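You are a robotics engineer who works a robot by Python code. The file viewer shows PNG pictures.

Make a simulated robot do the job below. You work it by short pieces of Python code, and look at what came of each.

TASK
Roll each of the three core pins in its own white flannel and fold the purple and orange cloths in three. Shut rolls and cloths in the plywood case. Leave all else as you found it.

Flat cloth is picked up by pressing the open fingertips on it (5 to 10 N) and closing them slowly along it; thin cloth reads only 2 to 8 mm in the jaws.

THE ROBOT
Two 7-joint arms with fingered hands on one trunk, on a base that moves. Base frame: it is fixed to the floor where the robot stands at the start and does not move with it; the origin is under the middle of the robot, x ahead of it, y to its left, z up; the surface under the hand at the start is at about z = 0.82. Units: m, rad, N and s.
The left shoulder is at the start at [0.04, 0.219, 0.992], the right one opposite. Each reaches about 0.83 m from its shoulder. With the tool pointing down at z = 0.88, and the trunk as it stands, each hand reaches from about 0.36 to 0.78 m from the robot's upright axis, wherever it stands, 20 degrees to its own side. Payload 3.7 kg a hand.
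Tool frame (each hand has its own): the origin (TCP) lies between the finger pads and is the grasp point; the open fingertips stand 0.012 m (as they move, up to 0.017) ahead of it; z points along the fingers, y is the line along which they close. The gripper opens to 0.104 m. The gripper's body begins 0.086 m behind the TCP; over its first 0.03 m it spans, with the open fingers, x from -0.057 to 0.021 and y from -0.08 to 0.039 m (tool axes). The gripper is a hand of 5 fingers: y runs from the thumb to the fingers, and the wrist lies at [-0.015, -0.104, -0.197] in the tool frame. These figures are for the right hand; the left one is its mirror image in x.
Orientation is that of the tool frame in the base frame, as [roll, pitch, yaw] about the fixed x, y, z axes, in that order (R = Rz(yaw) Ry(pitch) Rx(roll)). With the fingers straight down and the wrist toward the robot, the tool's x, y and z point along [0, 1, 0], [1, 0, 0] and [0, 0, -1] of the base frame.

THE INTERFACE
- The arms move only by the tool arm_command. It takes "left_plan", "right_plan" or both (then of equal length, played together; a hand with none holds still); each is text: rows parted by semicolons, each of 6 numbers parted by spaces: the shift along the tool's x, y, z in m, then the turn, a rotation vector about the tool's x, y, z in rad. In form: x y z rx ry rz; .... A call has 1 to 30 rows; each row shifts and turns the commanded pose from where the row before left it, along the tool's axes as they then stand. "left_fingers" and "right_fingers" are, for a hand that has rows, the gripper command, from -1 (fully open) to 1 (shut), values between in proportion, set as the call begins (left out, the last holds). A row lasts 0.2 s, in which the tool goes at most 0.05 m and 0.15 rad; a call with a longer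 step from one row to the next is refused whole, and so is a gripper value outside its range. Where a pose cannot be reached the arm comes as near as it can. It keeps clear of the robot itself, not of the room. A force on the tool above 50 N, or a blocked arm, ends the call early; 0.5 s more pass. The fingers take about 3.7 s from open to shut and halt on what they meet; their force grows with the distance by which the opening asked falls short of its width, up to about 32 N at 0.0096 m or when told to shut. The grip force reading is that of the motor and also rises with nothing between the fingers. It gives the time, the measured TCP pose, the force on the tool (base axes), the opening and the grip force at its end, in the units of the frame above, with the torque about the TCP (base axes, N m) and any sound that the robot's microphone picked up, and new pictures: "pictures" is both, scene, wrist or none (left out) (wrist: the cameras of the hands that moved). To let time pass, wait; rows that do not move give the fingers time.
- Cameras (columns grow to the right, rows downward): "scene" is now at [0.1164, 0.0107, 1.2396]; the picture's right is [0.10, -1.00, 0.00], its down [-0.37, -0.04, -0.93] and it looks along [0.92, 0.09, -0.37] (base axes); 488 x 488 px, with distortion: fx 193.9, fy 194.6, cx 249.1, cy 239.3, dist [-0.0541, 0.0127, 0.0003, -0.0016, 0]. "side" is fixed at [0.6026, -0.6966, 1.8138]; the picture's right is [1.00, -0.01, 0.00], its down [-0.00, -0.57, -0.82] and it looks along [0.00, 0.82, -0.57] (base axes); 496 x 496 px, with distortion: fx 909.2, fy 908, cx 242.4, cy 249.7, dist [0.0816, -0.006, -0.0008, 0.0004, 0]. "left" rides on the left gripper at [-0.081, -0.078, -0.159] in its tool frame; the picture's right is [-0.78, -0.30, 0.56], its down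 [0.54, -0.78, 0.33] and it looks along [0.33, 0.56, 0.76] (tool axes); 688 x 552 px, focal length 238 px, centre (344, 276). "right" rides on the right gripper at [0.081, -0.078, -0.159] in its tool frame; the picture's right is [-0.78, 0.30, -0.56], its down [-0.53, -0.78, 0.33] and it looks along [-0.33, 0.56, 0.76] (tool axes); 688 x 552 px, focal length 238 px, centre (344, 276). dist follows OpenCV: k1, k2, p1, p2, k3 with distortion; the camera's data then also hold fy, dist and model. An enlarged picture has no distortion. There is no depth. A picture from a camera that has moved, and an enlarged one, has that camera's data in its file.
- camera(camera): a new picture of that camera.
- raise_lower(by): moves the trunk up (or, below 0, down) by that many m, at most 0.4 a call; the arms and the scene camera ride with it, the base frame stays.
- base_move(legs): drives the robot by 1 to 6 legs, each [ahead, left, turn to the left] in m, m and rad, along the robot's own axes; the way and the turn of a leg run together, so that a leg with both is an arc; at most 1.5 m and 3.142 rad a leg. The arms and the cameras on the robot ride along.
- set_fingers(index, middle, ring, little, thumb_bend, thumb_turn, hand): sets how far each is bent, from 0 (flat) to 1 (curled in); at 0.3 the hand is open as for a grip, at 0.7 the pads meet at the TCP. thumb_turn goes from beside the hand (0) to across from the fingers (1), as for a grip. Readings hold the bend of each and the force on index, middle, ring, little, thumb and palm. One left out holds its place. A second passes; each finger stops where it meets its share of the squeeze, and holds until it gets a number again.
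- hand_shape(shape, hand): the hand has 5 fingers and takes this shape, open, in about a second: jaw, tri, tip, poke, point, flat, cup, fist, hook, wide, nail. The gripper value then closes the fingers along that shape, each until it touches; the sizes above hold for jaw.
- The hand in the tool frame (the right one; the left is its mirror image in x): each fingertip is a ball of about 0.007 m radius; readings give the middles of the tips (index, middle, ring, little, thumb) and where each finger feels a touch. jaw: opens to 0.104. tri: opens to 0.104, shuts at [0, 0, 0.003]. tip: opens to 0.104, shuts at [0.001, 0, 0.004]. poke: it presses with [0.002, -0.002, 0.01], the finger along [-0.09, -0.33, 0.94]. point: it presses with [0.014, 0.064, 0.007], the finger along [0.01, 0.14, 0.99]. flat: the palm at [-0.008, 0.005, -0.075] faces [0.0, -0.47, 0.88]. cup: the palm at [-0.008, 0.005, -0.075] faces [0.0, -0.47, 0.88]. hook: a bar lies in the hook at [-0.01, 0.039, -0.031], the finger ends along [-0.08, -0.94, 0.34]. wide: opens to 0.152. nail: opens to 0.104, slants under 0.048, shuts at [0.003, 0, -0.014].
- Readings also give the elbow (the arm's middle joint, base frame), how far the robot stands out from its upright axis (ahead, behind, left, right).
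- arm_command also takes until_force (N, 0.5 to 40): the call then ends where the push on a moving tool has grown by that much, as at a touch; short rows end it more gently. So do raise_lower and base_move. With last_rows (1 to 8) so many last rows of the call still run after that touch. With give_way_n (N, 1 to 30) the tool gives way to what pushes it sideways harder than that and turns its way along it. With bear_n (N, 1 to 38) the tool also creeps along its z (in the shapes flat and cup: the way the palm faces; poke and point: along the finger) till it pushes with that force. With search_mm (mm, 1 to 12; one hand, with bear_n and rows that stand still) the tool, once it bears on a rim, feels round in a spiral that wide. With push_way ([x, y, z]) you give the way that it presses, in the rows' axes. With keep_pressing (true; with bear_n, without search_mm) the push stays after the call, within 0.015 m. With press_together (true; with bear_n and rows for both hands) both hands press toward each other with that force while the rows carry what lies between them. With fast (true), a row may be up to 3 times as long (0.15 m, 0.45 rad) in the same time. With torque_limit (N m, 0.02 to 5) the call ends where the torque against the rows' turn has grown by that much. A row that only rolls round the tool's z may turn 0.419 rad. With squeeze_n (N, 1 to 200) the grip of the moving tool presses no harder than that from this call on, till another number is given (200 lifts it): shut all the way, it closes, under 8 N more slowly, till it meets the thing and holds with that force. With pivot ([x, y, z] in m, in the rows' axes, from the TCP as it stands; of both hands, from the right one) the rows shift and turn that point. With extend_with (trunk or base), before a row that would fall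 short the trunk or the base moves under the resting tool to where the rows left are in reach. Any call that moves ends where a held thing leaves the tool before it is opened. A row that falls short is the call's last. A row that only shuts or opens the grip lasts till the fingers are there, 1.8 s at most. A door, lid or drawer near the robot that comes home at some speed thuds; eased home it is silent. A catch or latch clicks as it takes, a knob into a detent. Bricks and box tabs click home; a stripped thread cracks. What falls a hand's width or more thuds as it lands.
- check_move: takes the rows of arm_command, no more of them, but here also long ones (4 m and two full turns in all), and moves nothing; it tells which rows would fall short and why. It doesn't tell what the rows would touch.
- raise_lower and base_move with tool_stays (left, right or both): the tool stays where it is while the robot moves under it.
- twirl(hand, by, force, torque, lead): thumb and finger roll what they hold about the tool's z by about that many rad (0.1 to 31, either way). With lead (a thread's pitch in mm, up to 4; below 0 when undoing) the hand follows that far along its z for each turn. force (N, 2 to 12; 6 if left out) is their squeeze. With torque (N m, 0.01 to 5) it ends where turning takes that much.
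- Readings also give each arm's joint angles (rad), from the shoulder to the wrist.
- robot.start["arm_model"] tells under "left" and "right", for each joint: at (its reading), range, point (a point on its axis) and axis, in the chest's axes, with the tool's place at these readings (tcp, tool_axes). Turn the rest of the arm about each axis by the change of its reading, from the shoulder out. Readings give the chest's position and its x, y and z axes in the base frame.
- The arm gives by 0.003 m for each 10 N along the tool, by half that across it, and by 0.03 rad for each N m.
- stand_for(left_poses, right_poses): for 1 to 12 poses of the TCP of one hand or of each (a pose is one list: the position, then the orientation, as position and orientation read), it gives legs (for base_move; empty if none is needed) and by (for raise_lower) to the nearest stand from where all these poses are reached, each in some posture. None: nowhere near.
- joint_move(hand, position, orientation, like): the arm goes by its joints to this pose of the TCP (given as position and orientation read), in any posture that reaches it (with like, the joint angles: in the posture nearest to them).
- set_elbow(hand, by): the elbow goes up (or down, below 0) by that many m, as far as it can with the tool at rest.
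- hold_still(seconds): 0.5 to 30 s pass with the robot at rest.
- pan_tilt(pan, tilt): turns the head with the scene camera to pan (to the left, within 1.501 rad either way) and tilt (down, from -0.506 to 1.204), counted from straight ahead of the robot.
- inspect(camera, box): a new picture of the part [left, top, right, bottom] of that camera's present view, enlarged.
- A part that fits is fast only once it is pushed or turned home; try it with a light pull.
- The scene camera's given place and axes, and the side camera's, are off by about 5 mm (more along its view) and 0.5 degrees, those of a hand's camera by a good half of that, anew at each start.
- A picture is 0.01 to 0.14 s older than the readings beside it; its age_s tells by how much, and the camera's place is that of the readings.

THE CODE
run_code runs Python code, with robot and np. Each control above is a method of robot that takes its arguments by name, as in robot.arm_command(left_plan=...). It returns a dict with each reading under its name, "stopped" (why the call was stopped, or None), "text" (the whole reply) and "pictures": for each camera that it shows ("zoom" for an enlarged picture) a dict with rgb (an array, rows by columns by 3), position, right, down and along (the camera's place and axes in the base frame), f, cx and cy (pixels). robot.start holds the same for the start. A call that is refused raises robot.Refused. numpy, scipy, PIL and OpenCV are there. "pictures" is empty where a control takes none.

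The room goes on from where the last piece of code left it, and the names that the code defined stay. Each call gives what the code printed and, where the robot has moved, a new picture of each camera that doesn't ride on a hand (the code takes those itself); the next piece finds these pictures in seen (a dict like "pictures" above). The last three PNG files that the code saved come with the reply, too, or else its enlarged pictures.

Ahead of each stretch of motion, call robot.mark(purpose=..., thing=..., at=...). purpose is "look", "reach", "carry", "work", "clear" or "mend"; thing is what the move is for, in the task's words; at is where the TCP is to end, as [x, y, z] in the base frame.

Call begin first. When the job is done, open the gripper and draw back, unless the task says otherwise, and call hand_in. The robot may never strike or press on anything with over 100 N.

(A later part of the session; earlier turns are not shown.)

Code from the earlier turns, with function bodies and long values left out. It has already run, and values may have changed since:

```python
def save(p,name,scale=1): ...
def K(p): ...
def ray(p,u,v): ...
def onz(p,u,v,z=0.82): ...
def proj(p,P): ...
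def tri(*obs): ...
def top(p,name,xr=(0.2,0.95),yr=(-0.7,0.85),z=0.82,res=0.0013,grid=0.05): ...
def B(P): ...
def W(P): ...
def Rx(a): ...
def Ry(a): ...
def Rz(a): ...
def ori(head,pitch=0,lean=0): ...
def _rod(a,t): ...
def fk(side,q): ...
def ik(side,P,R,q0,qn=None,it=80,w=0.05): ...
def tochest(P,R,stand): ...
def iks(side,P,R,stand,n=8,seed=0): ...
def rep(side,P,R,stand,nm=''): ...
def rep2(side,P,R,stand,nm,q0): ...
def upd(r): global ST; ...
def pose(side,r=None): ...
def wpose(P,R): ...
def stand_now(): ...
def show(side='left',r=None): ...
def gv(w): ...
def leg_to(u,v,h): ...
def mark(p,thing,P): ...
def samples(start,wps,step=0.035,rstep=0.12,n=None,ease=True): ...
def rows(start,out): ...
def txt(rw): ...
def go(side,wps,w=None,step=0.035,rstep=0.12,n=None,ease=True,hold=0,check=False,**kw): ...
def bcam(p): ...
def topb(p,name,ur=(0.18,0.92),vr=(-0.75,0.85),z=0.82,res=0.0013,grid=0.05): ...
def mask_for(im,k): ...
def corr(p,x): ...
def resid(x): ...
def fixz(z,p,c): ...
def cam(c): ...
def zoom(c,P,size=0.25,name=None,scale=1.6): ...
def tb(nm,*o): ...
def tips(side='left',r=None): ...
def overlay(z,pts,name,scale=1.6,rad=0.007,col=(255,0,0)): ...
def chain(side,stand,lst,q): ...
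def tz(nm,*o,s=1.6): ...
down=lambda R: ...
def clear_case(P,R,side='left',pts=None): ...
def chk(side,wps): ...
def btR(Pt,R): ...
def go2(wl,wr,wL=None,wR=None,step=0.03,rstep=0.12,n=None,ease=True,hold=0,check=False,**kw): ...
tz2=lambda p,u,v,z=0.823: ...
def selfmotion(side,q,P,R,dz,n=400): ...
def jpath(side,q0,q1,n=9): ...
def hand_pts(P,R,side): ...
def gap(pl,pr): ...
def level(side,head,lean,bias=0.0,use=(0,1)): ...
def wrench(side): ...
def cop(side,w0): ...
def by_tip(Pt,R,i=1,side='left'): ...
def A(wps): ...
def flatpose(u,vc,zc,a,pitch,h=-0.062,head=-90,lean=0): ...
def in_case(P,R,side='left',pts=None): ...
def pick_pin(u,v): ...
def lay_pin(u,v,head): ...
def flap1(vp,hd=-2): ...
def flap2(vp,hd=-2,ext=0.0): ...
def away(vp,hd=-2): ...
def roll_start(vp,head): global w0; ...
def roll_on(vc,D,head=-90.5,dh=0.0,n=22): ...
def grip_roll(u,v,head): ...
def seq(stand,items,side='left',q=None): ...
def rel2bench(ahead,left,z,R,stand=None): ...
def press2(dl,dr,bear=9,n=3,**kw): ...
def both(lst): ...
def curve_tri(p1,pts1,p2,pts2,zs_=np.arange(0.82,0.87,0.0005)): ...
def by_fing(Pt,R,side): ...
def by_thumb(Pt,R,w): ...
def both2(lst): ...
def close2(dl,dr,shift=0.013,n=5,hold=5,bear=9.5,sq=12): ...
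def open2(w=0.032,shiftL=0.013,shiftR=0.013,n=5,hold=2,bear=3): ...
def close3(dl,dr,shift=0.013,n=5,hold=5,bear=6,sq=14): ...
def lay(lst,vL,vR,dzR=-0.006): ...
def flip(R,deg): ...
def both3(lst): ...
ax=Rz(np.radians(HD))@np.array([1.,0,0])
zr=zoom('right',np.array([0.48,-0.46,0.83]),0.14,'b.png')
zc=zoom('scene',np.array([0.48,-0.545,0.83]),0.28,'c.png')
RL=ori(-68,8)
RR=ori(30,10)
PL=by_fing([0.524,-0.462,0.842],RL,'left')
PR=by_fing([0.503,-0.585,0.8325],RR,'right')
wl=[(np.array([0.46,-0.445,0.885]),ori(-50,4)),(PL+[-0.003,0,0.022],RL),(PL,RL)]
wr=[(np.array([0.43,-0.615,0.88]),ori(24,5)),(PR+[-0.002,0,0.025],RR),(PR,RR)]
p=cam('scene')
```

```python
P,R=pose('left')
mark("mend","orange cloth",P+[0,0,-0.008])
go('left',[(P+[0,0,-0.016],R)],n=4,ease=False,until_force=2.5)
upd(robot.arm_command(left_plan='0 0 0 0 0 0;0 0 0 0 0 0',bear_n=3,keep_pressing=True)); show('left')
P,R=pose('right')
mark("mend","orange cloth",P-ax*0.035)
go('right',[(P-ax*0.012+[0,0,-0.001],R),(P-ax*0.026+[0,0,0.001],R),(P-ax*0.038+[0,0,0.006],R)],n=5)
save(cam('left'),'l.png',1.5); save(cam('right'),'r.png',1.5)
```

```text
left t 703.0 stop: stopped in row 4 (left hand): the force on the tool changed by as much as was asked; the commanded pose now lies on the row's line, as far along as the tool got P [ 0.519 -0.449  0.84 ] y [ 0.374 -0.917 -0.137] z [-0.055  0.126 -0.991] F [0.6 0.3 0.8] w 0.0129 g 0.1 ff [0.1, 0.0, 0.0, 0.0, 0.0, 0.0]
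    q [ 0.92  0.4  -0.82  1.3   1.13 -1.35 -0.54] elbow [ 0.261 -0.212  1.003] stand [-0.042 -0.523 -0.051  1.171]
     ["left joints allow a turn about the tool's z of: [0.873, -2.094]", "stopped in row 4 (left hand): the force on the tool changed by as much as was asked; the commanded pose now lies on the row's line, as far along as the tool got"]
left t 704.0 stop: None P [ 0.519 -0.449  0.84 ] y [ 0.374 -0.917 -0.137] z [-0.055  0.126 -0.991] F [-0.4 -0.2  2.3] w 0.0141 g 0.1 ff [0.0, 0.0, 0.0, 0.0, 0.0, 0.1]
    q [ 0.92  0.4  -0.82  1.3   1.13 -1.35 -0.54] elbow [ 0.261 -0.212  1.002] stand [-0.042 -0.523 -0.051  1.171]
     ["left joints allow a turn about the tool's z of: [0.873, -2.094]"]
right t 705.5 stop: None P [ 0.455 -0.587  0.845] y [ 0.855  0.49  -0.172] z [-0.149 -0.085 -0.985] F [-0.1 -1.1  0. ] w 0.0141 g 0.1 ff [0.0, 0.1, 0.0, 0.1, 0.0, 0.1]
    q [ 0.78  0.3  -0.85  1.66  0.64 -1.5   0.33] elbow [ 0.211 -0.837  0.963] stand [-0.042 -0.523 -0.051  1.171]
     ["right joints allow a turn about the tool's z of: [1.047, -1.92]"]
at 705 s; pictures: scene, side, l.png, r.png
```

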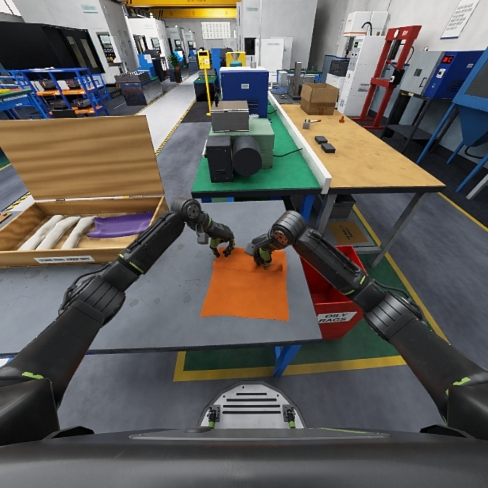

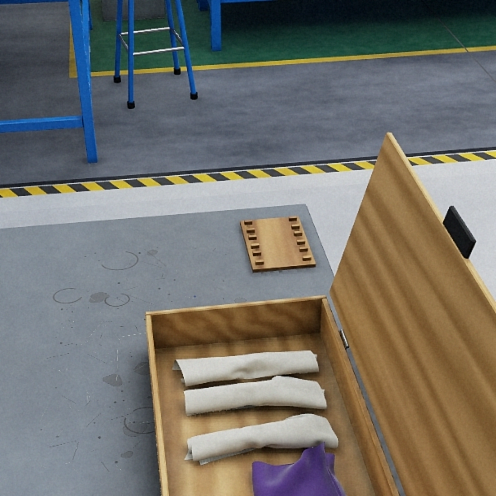

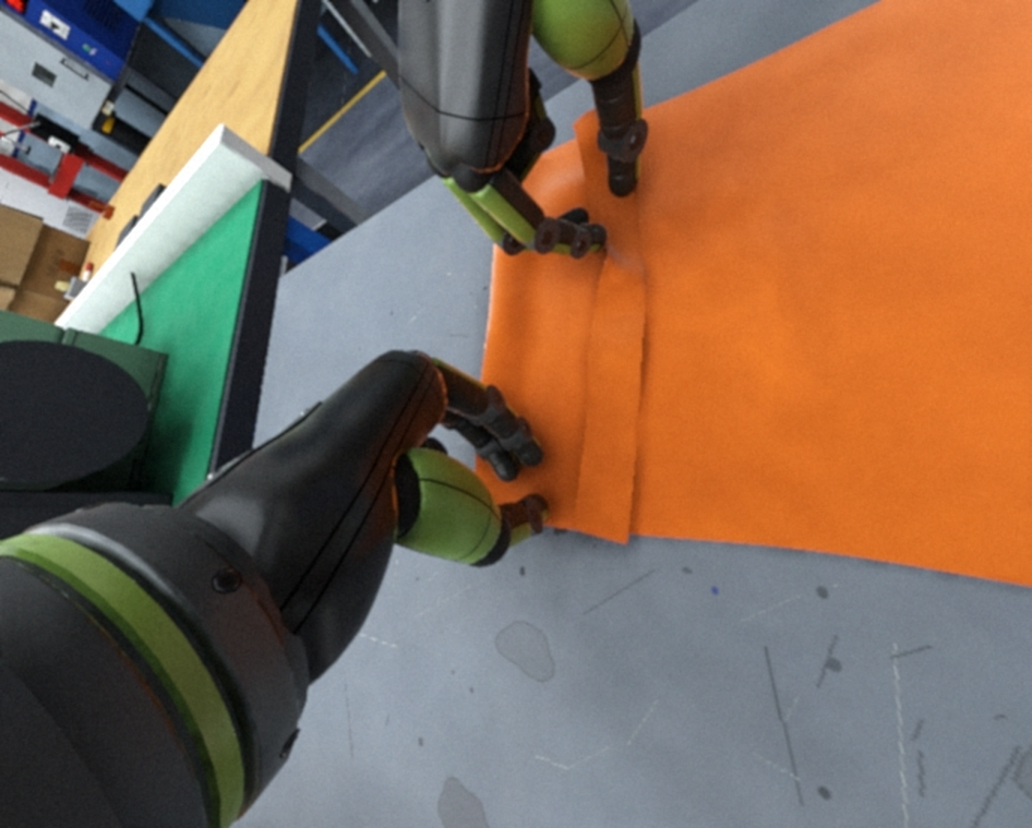

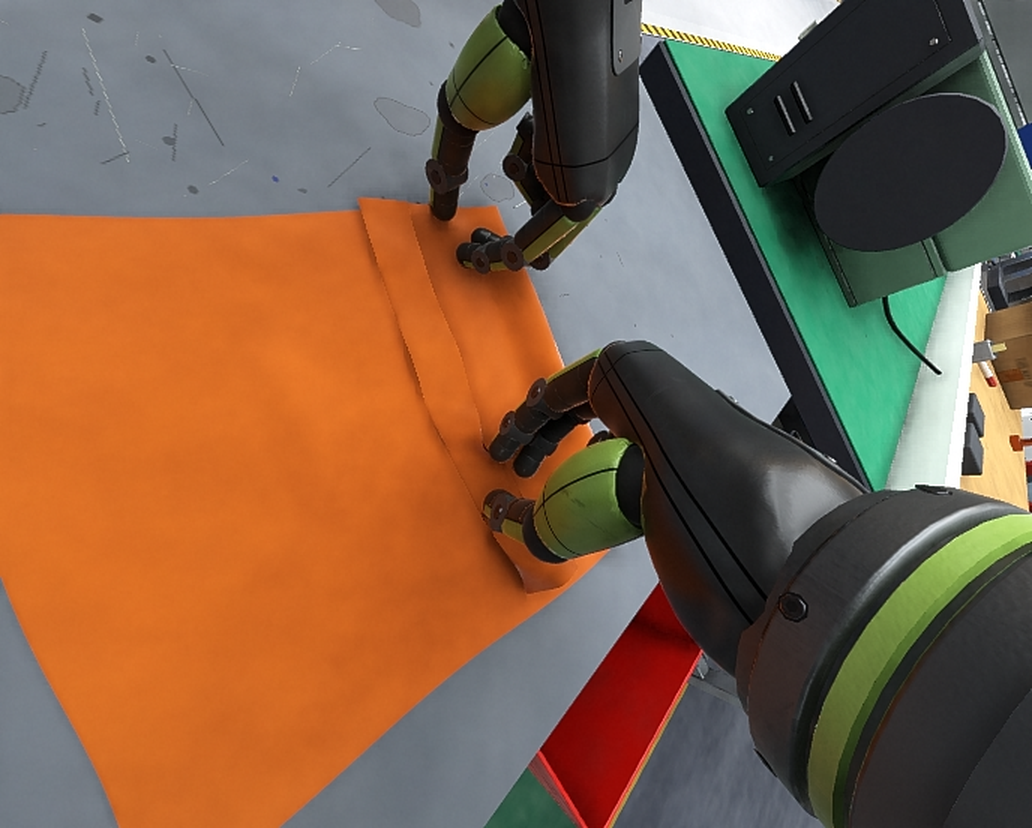

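```python
t=tips('right'); print(t)
zl=zoom('left',t[0],0.12,'zl.png'); zr=zoom('right',t[0],0.12,'zr.png'); zs=zoom('scene',t[0],0.25,'zs.png')
```

```text
[[ 0.46  -0.574  0.839]
 [ 0.47  -0.589  0.839]
 [ 0.47  -0.608  0.9  ]
 [ 0.475 -0.618  0.908]
 [ 0.442 -0.595  0.845]]
at 705 s; pictures: zl.png, zr.png, zs.png
```

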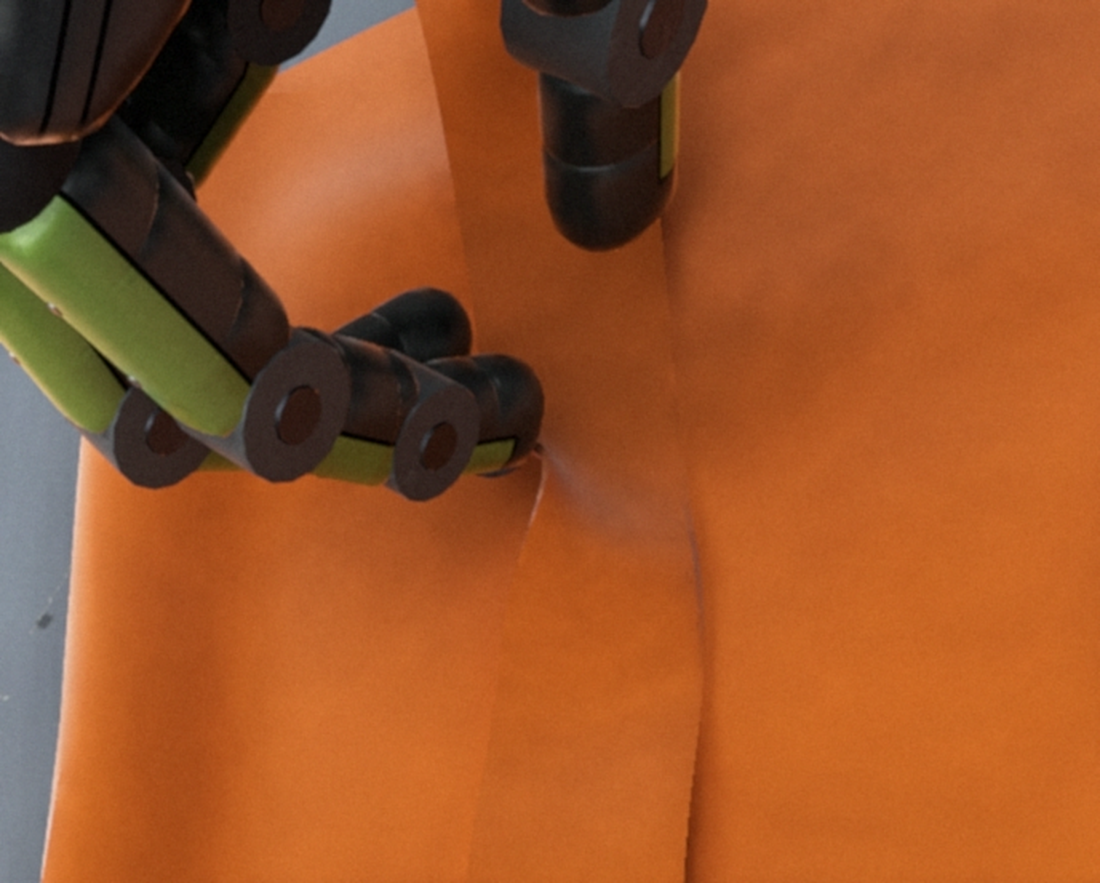

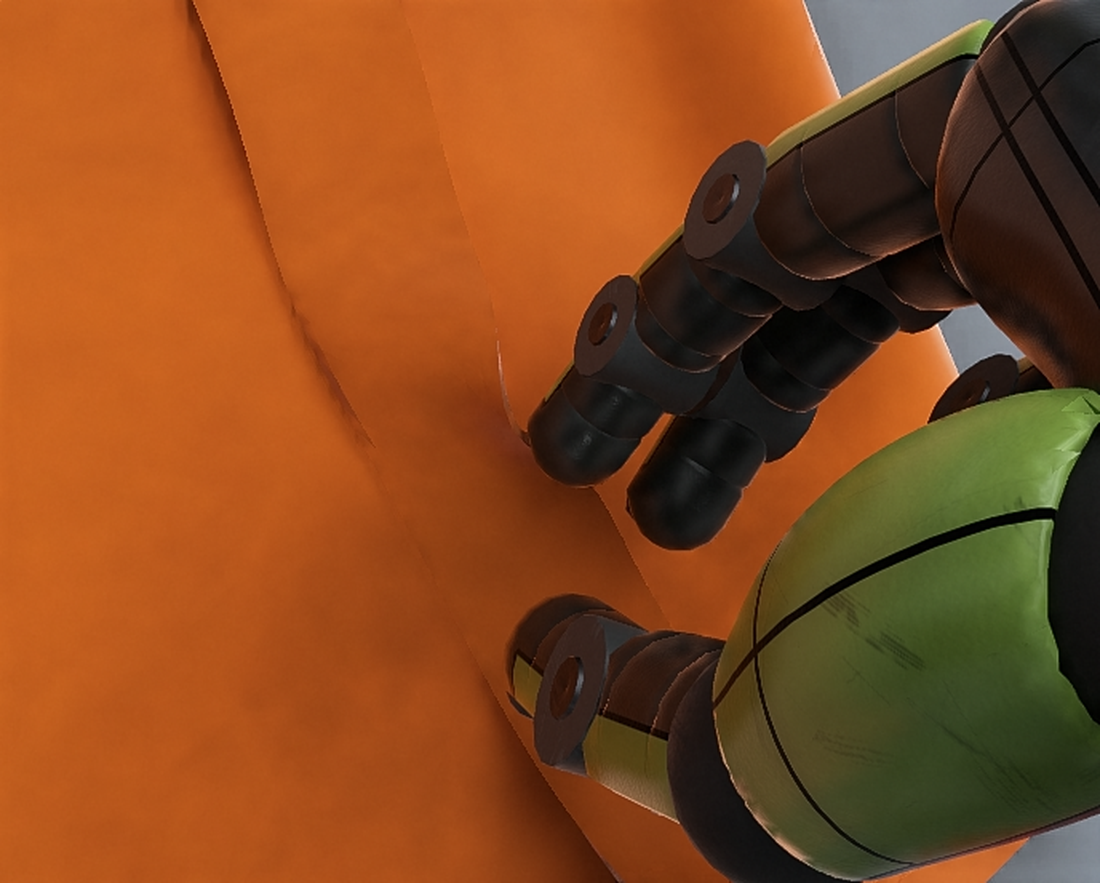

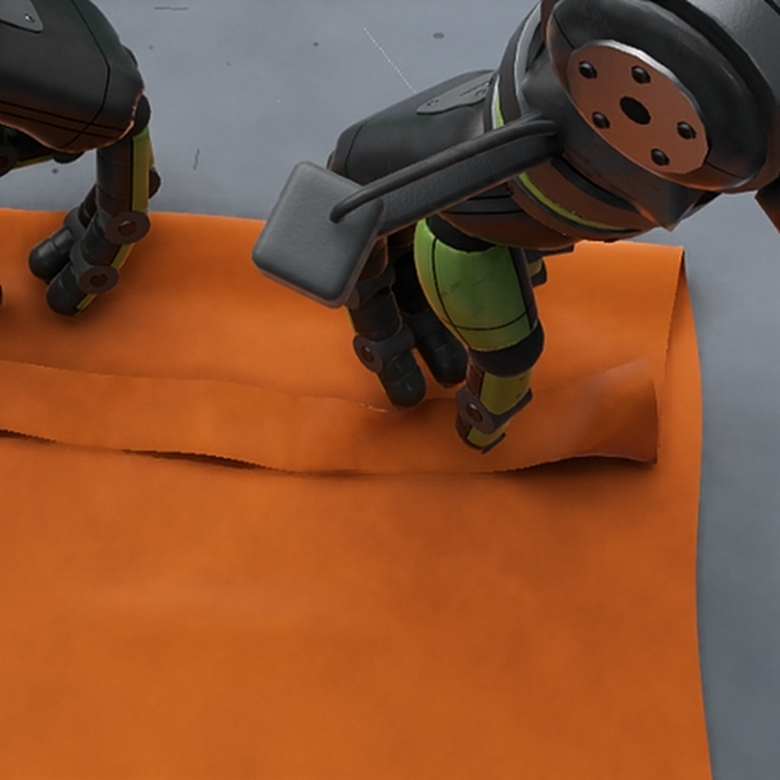

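```python
tz('edge',(zl,541,452),(zr,520,432))
tz('idx',(zl,492,407),(zr,578,437))
tz('thumb',(zl,602,190),(zr,560,650))
tz('foldkink',(zl,693,520),(zr,372,440))
```

```text
edge [ 0.46  -0.571  0.841] [0.0027, 0.0027]
idx [ 0.463 -0.574  0.847] [0.0028, 0.0028]
thumb [ 0.445 -0.594  0.853] [0.0033, 0.0033]
foldkink [ 0.444 -0.562  0.828] [0.0016, 0.0016]
at 705 s; pictures: none, as the robot has not moved
```

```python
P,R=pose('right')
mark("mend","orange cloth",P-ax*0.026)
go('right',[(P-ax*0.009+[0,0,0.002],R),(P-ax*0.018+[0,0,0.004],R),(P-ax*0.026+[0,0,0.004],R)],n=4)
t=tips('right'); print(t)
zl=zoom('left',t[0],0.2,'zl.png'); zr=zoom('right',t[0],0.2,'zr.png'); zs=zoom('scene',t[0]+[0,0.03,0],0.32,'zs.png')
```

```text
right t 706.6 stop: None P [ 0.428 -0.584  0.849] y [ 0.855  0.49  -0.172] z [-0.149 -0.085 -0.985] F [-0.2 -1.1  0. ] w 0.0141 g 0.1 ff [0.1, 0.1, 0.0, 0.0, 0.0, 0.0]
    q [ 0.75  0.32 -0.86  1.78  0.63 -1.55  0.38] elbow [ 0.201 -0.844  0.956] stand [-0.042 -0.523 -0.051  1.171]
     ["right joints allow a turn about the tool's z of: [0.873, -2.269]"]
[[ 0.434 -0.571  0.843]
 [ 0.444 -0.586  0.843]
 [ 0.443 -0.605  0.904]
 [ 0.448 -0.615  0.912]
 [ 0.415 -0.592  0.849]]
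at 707 s; pictures: scene, side, zl.png, zr.png, zs.png
```

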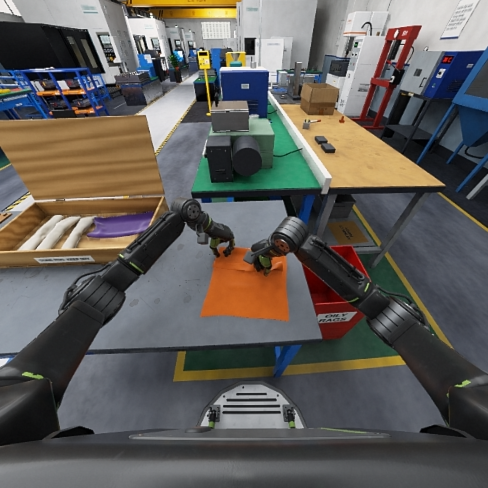

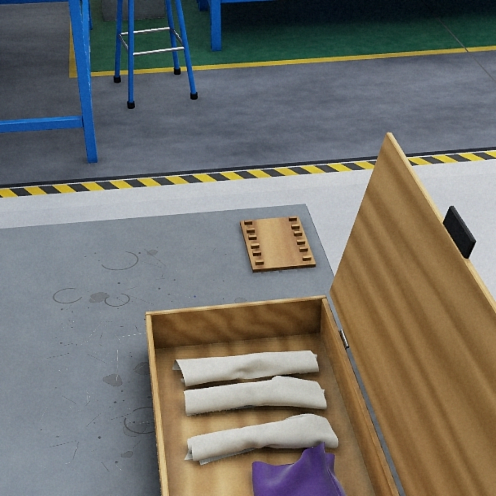

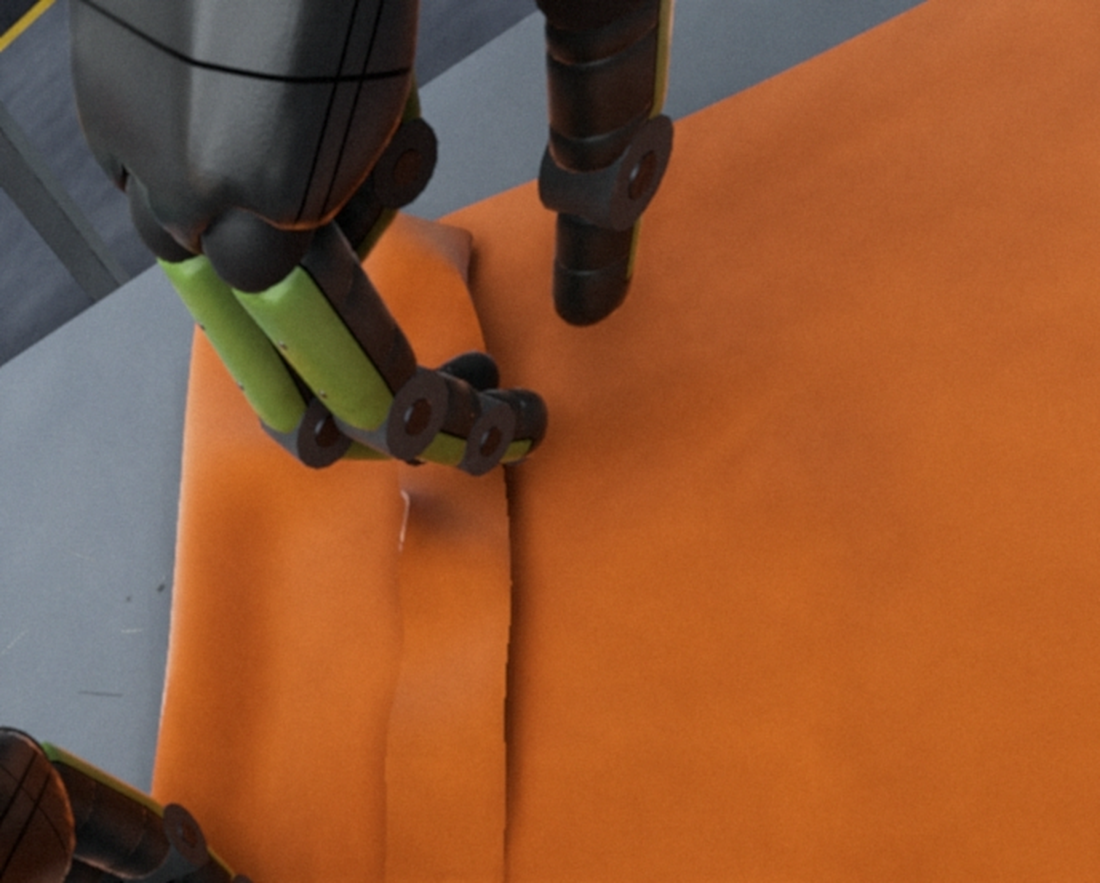

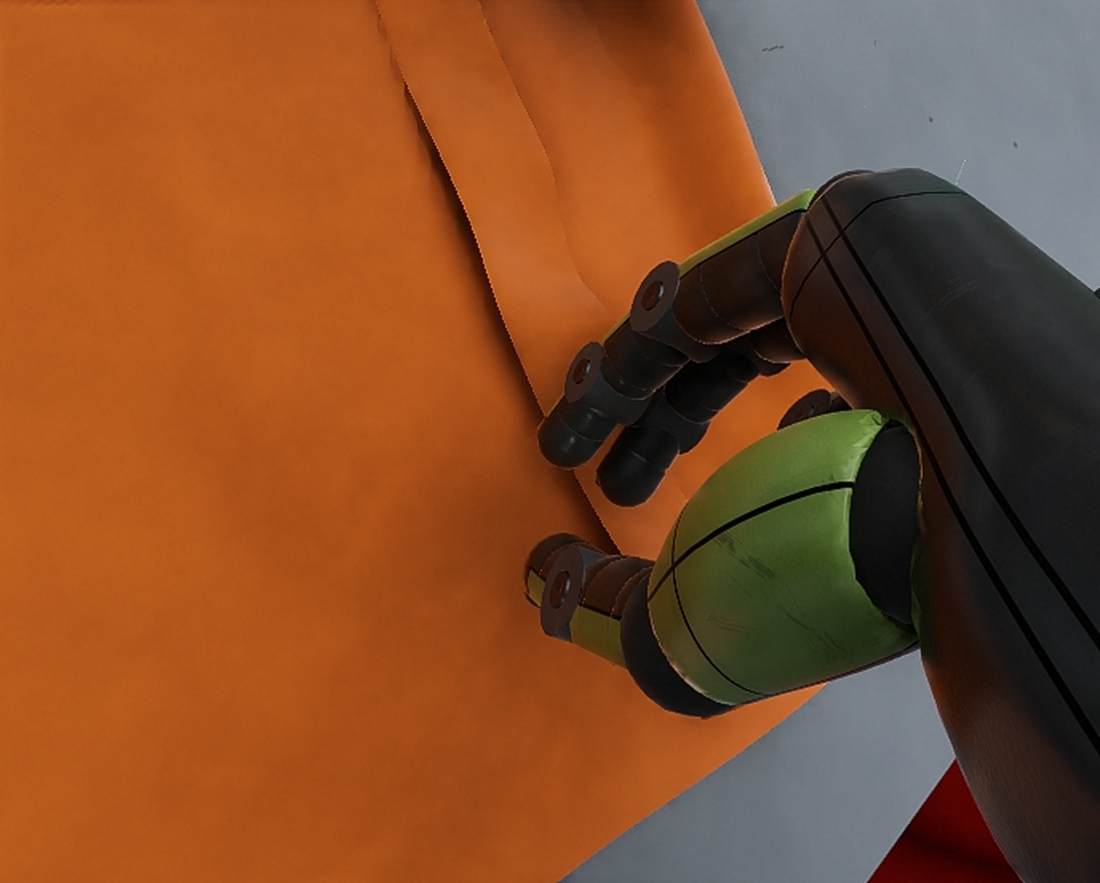

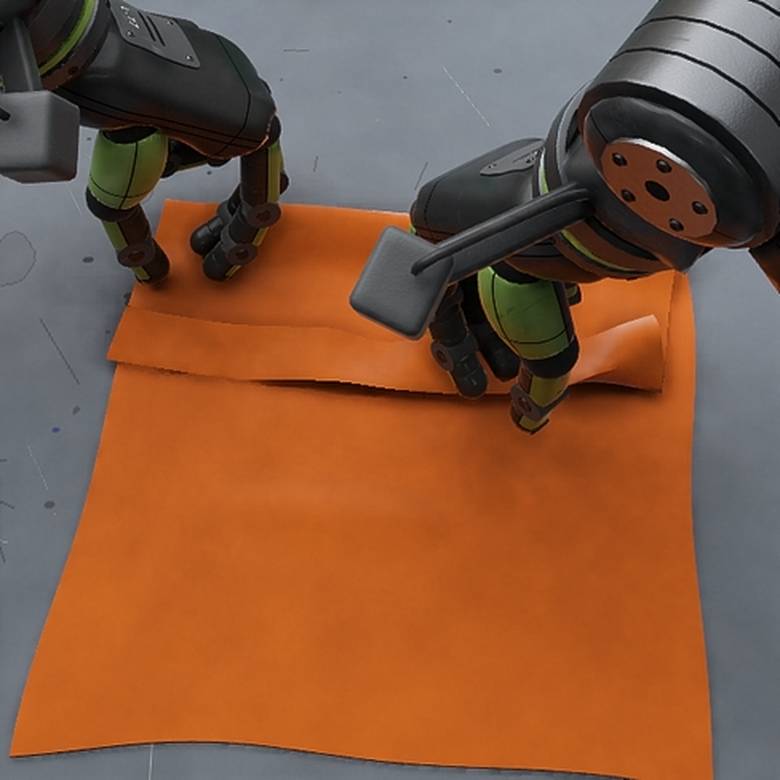

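```python
zr=zoom('right',np.array([0.475,-0.54,0.832]),0.14,'zr.png'); zl=zoom('left',np.array([0.475,-0.55,0.832]),0.14,'zl.png')
zs=zoom('scene',np.array([0.475,-0.55,0.832]),0.2,'zs.png')
```

```text
at 707 s; pictures: zr.png, zl.png, zs.png
```

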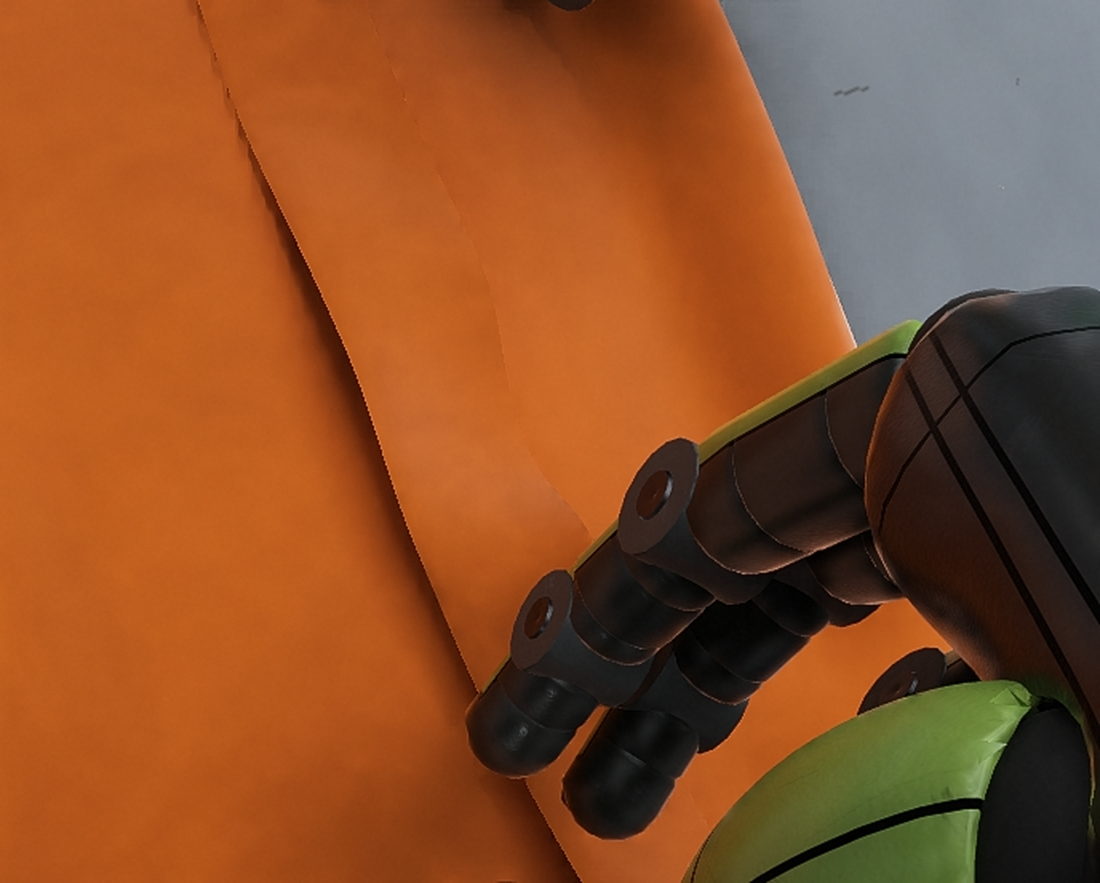

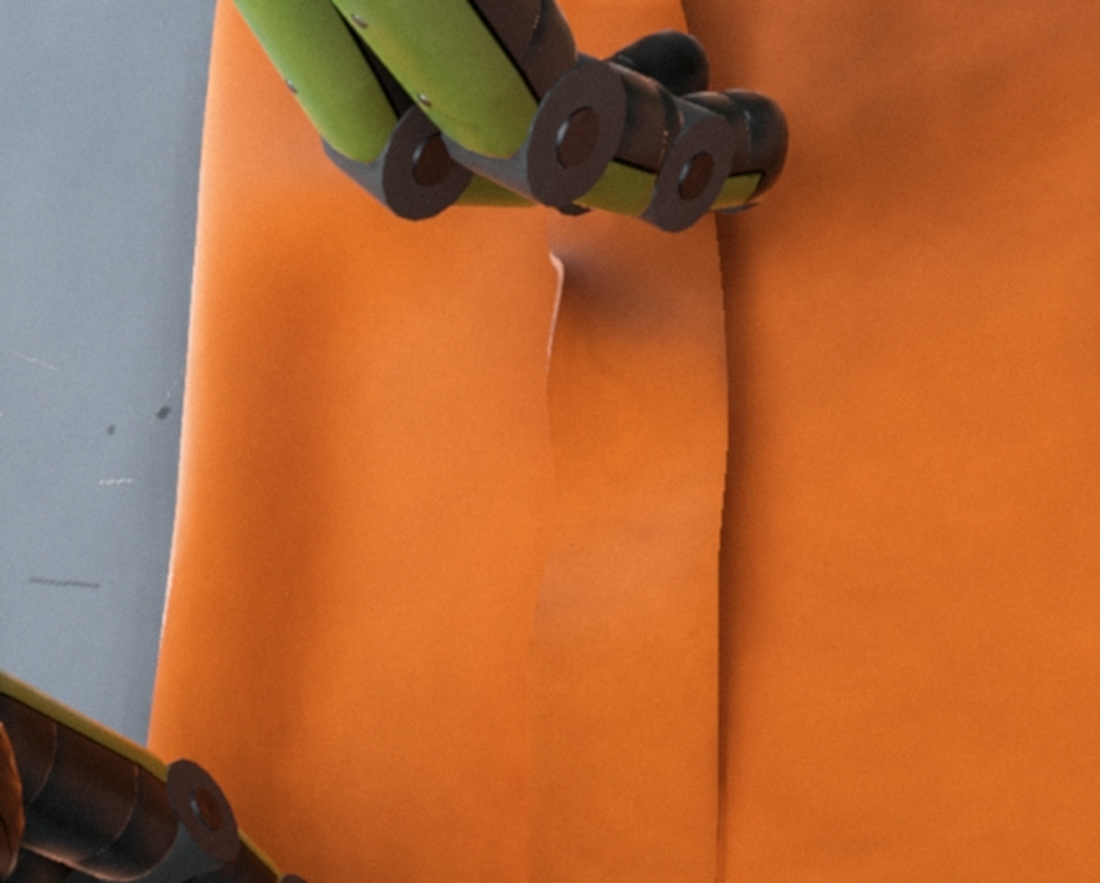

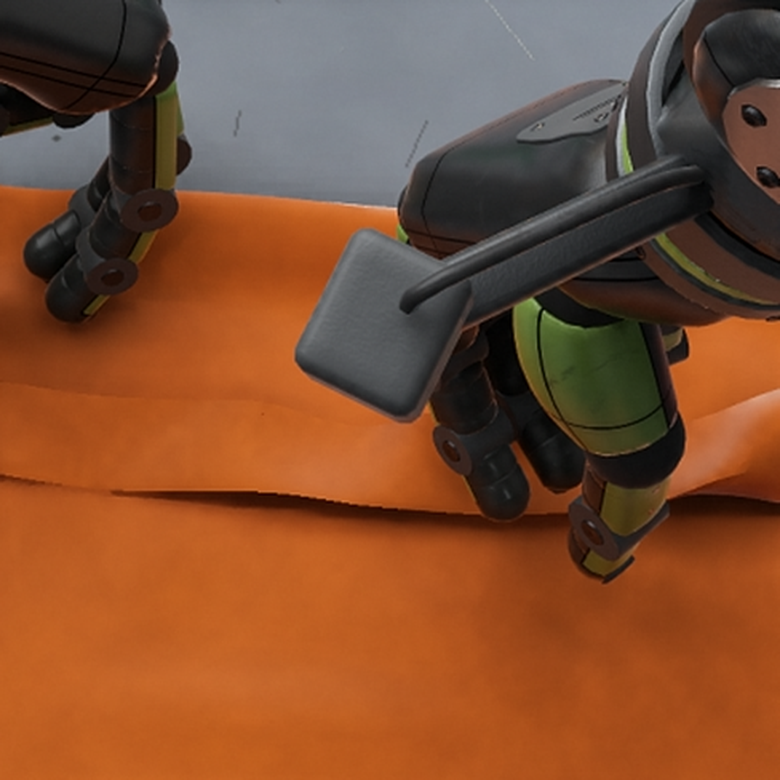

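```python
C=np.array([0.46,-0.645,0.835])
zs=zoom('scene',C,0.12,'zs.png'); zl=zoom('left',C,0.14,'zl.png'); zr=zoom('right',C,0.16,'zr.png')
```

```text
at 707 s; pictures: zs.png, zl.png, zr.png
```

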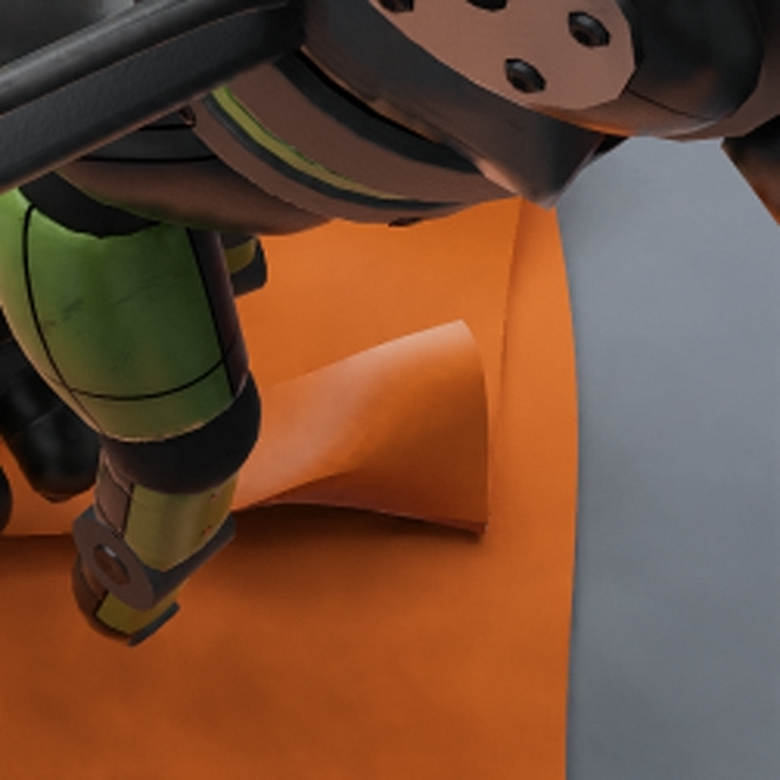

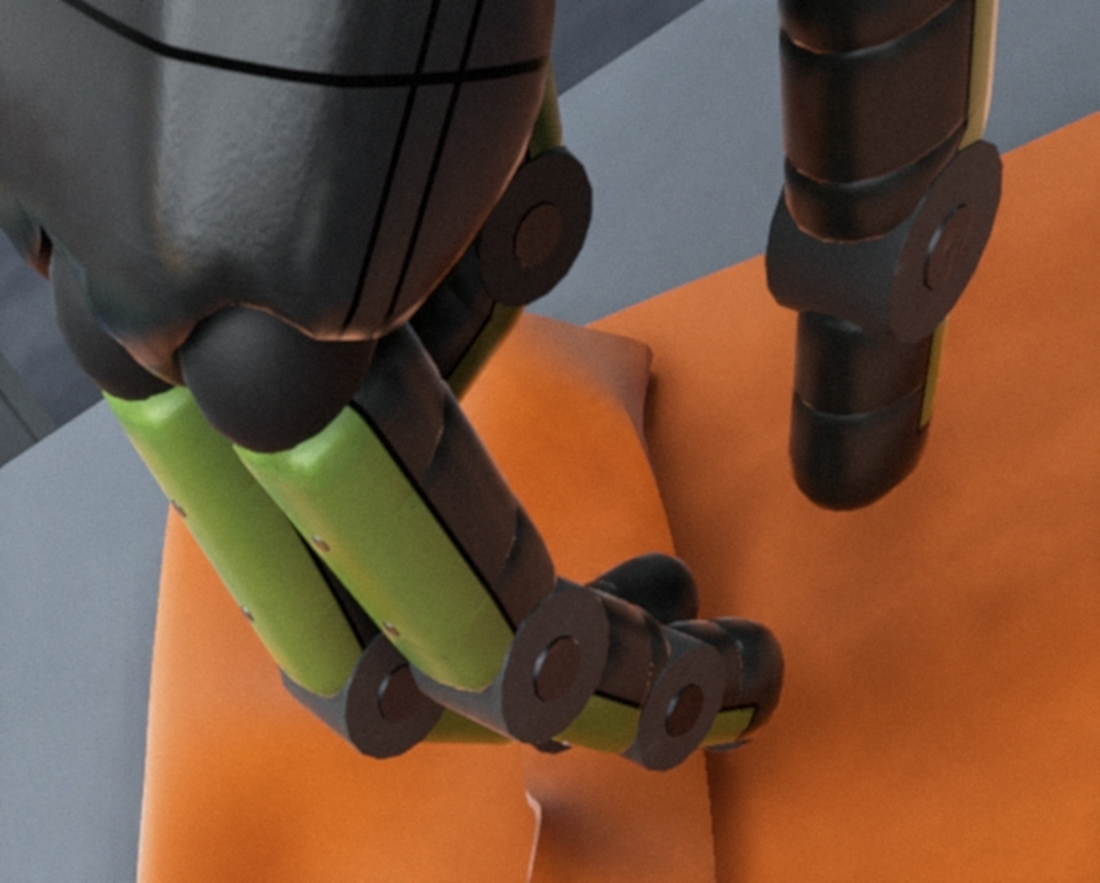

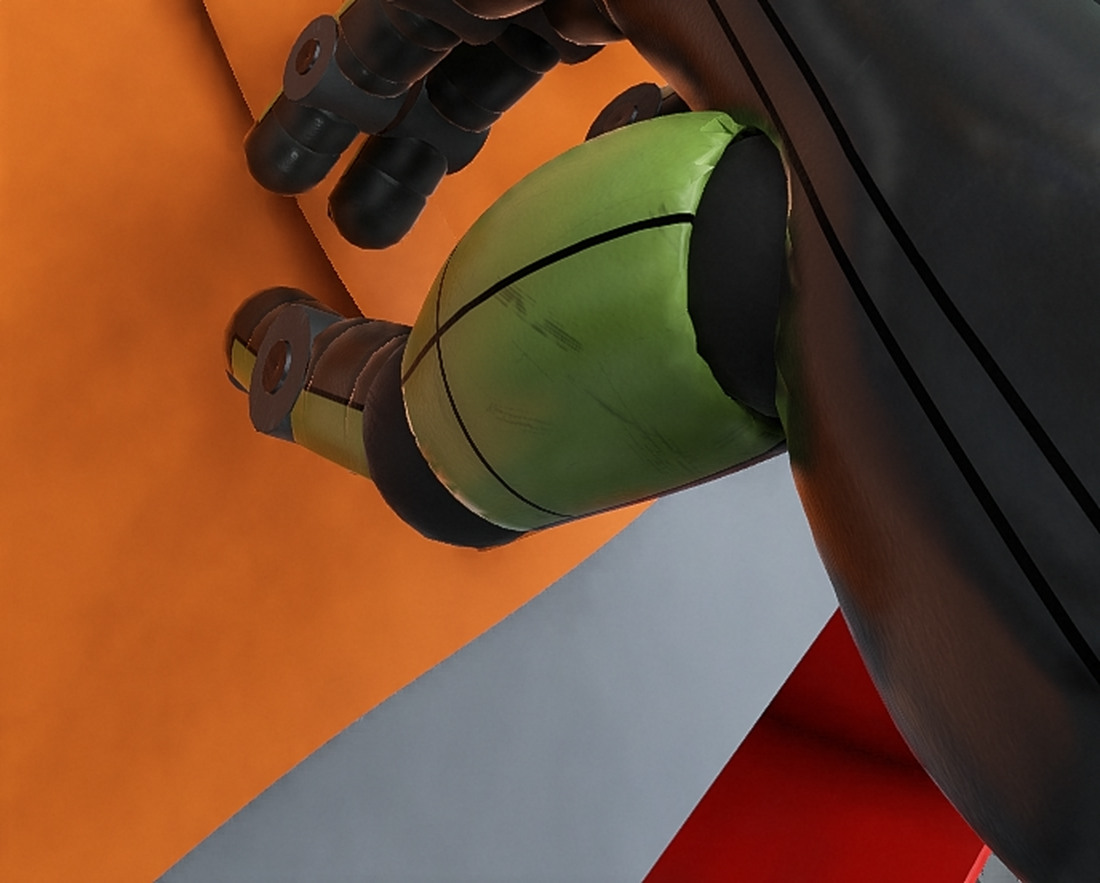

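```python
tz('foldcorner',(zs,487,533),(zl,652,372))
tz('idx',(zoom('scene',tips('right')[0],0.12,'a.png'),390,390),(zl,735,665))
for z in (0.835,0.845,0.855):
    print(z,[B(onz(zs,x/1.6,y/1.6,z)).round(3) for x,y in [(462,320),(370,347),(270,385)]], B(onz(zl,525/1.6,316/1.6,z)).round(3))
print([B(onz(zs,x/1.6,y/1.6,0.824)).round(3) for x,y in [(578,400),(568,700),(487,535),(500,400),(522,205)]])
print(B(np.array(zs['position'])))
```

```text
foldcorner [ 0.443 -0.659  0.824] [0.0028, 0.0028]
idx [ 0.436 -0.571  0.85 ] [0.0043, 0.0043]
0.835 [array([ 0.474, -0.657,  0.835]), array([ 0.469, -0.642,  0.835]), array([ 0.462, -0.625,  0.835])] [ 0.462 -0.674  0.835]
0.845 [array([ 0.466, -0.655,  0.845]), array([ 0.461, -0.64 ,  0.845]), array([ 0.455, -0.623,  0.845])] [ 0.46  -0.66   0.845]
0.855 [array([ 0.458, -0.653,  0.855]), array([ 0.454, -0.638,  0.855]), array([ 0.448, -0.621,  0.855])] [ 0.458 -0.646  0.855]
[array([ 0.465, -0.676,  0.824]), array([ 0.409, -0.664,  0.824]), array([ 0.44 , -0.657,  0.824]), array([ 0.465, -0.664,  0.824]), array([ 0.505, -0.674,  0.824])]
[ 0.07  -0.527  1.373]
at 707 s; pictures: a.png
```

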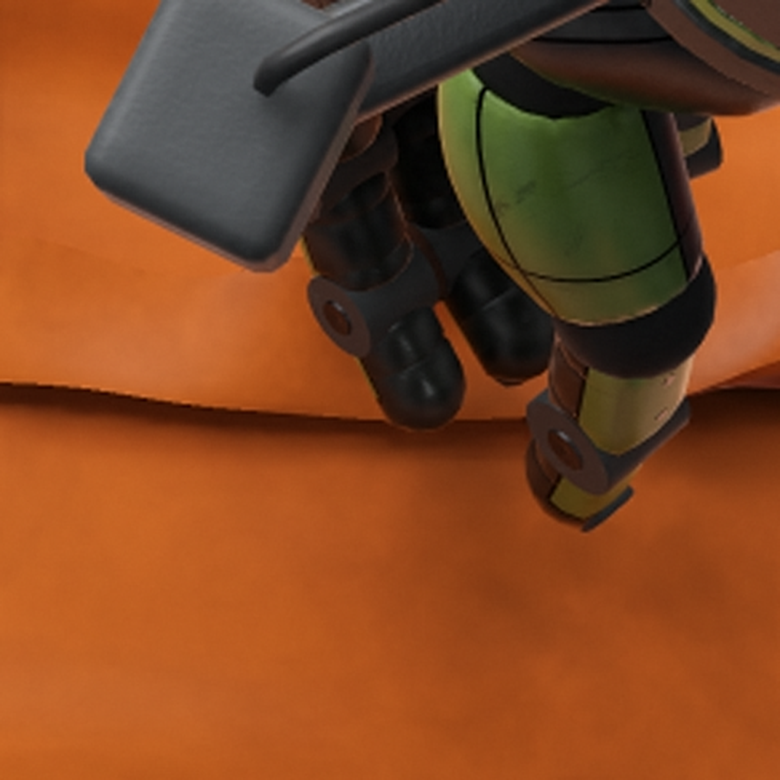

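```python
R1=ori(20,18); off=np.array([0.006,0.027,0.005])
I0=np.array([0.490,-0.648,0.8335]); P1=I0-R1@off
P,R=pose('right')
wp=[(P+[0.008,-0.012,0.022],ori(27,12)),(P1+[0,0.004,0.032],R1),(P1,R1)]
print(P1,go('right',wp,check=True))
mark("mend","orange cloth",P1)
go('right',wp,w=0.04,step=0.02)
t=tips('right');print(t)
zl=zoom('left',t[0],0.14,'zl.png'); zr=zoom('right',t[0]-[0.015,0,0],0.16,'zr.png'); zs=zoom('scene',t[0]+[-0.02,0.0,0],0.16,'zs.png')
```

```text
[ 0.469 -0.662  0.847] every row is in reach
right fingertips at the last pose, as now bent (base frame): [[0.566, -0.574, 0.839], [0.574, -0.59, 0.839], [0.581, -0.605, 0.901], [0.587, -0.614, 0.908], [0.547, -0.595, 0.848]]
right t 708.8 stop: None P [ 0.47  -0.663  0.846] y [ 0.893  0.326 -0.31 ] z [-0.291 -0.109 -0.951] F [-0.2 -1.7  0. ] w 0.04 g 0.0 ff [0.0, 0.0, 0.1, 0.1, 0.1, 0.0]
    q [ 0.83  0.36 -0.77  1.55  0.71 -1.61  0.33] elbow [ 0.215 -0.859  0.978] stand [-0.042 -0.523 -0.051  1.171]
     ["right joints allow a turn about the tool's z of: [2.094, -1.571]"]
[[ 0.49  -0.646  0.834]
 [ 0.496 -0.662  0.835]
 [ 0.488 -0.683  0.9  ]
 [ 0.493 -0.693  0.908]
 [ 0.444 -0.672  0.852]]
at 709 s; pictures: scene, side, zl.png, zr.png, zs.png
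```

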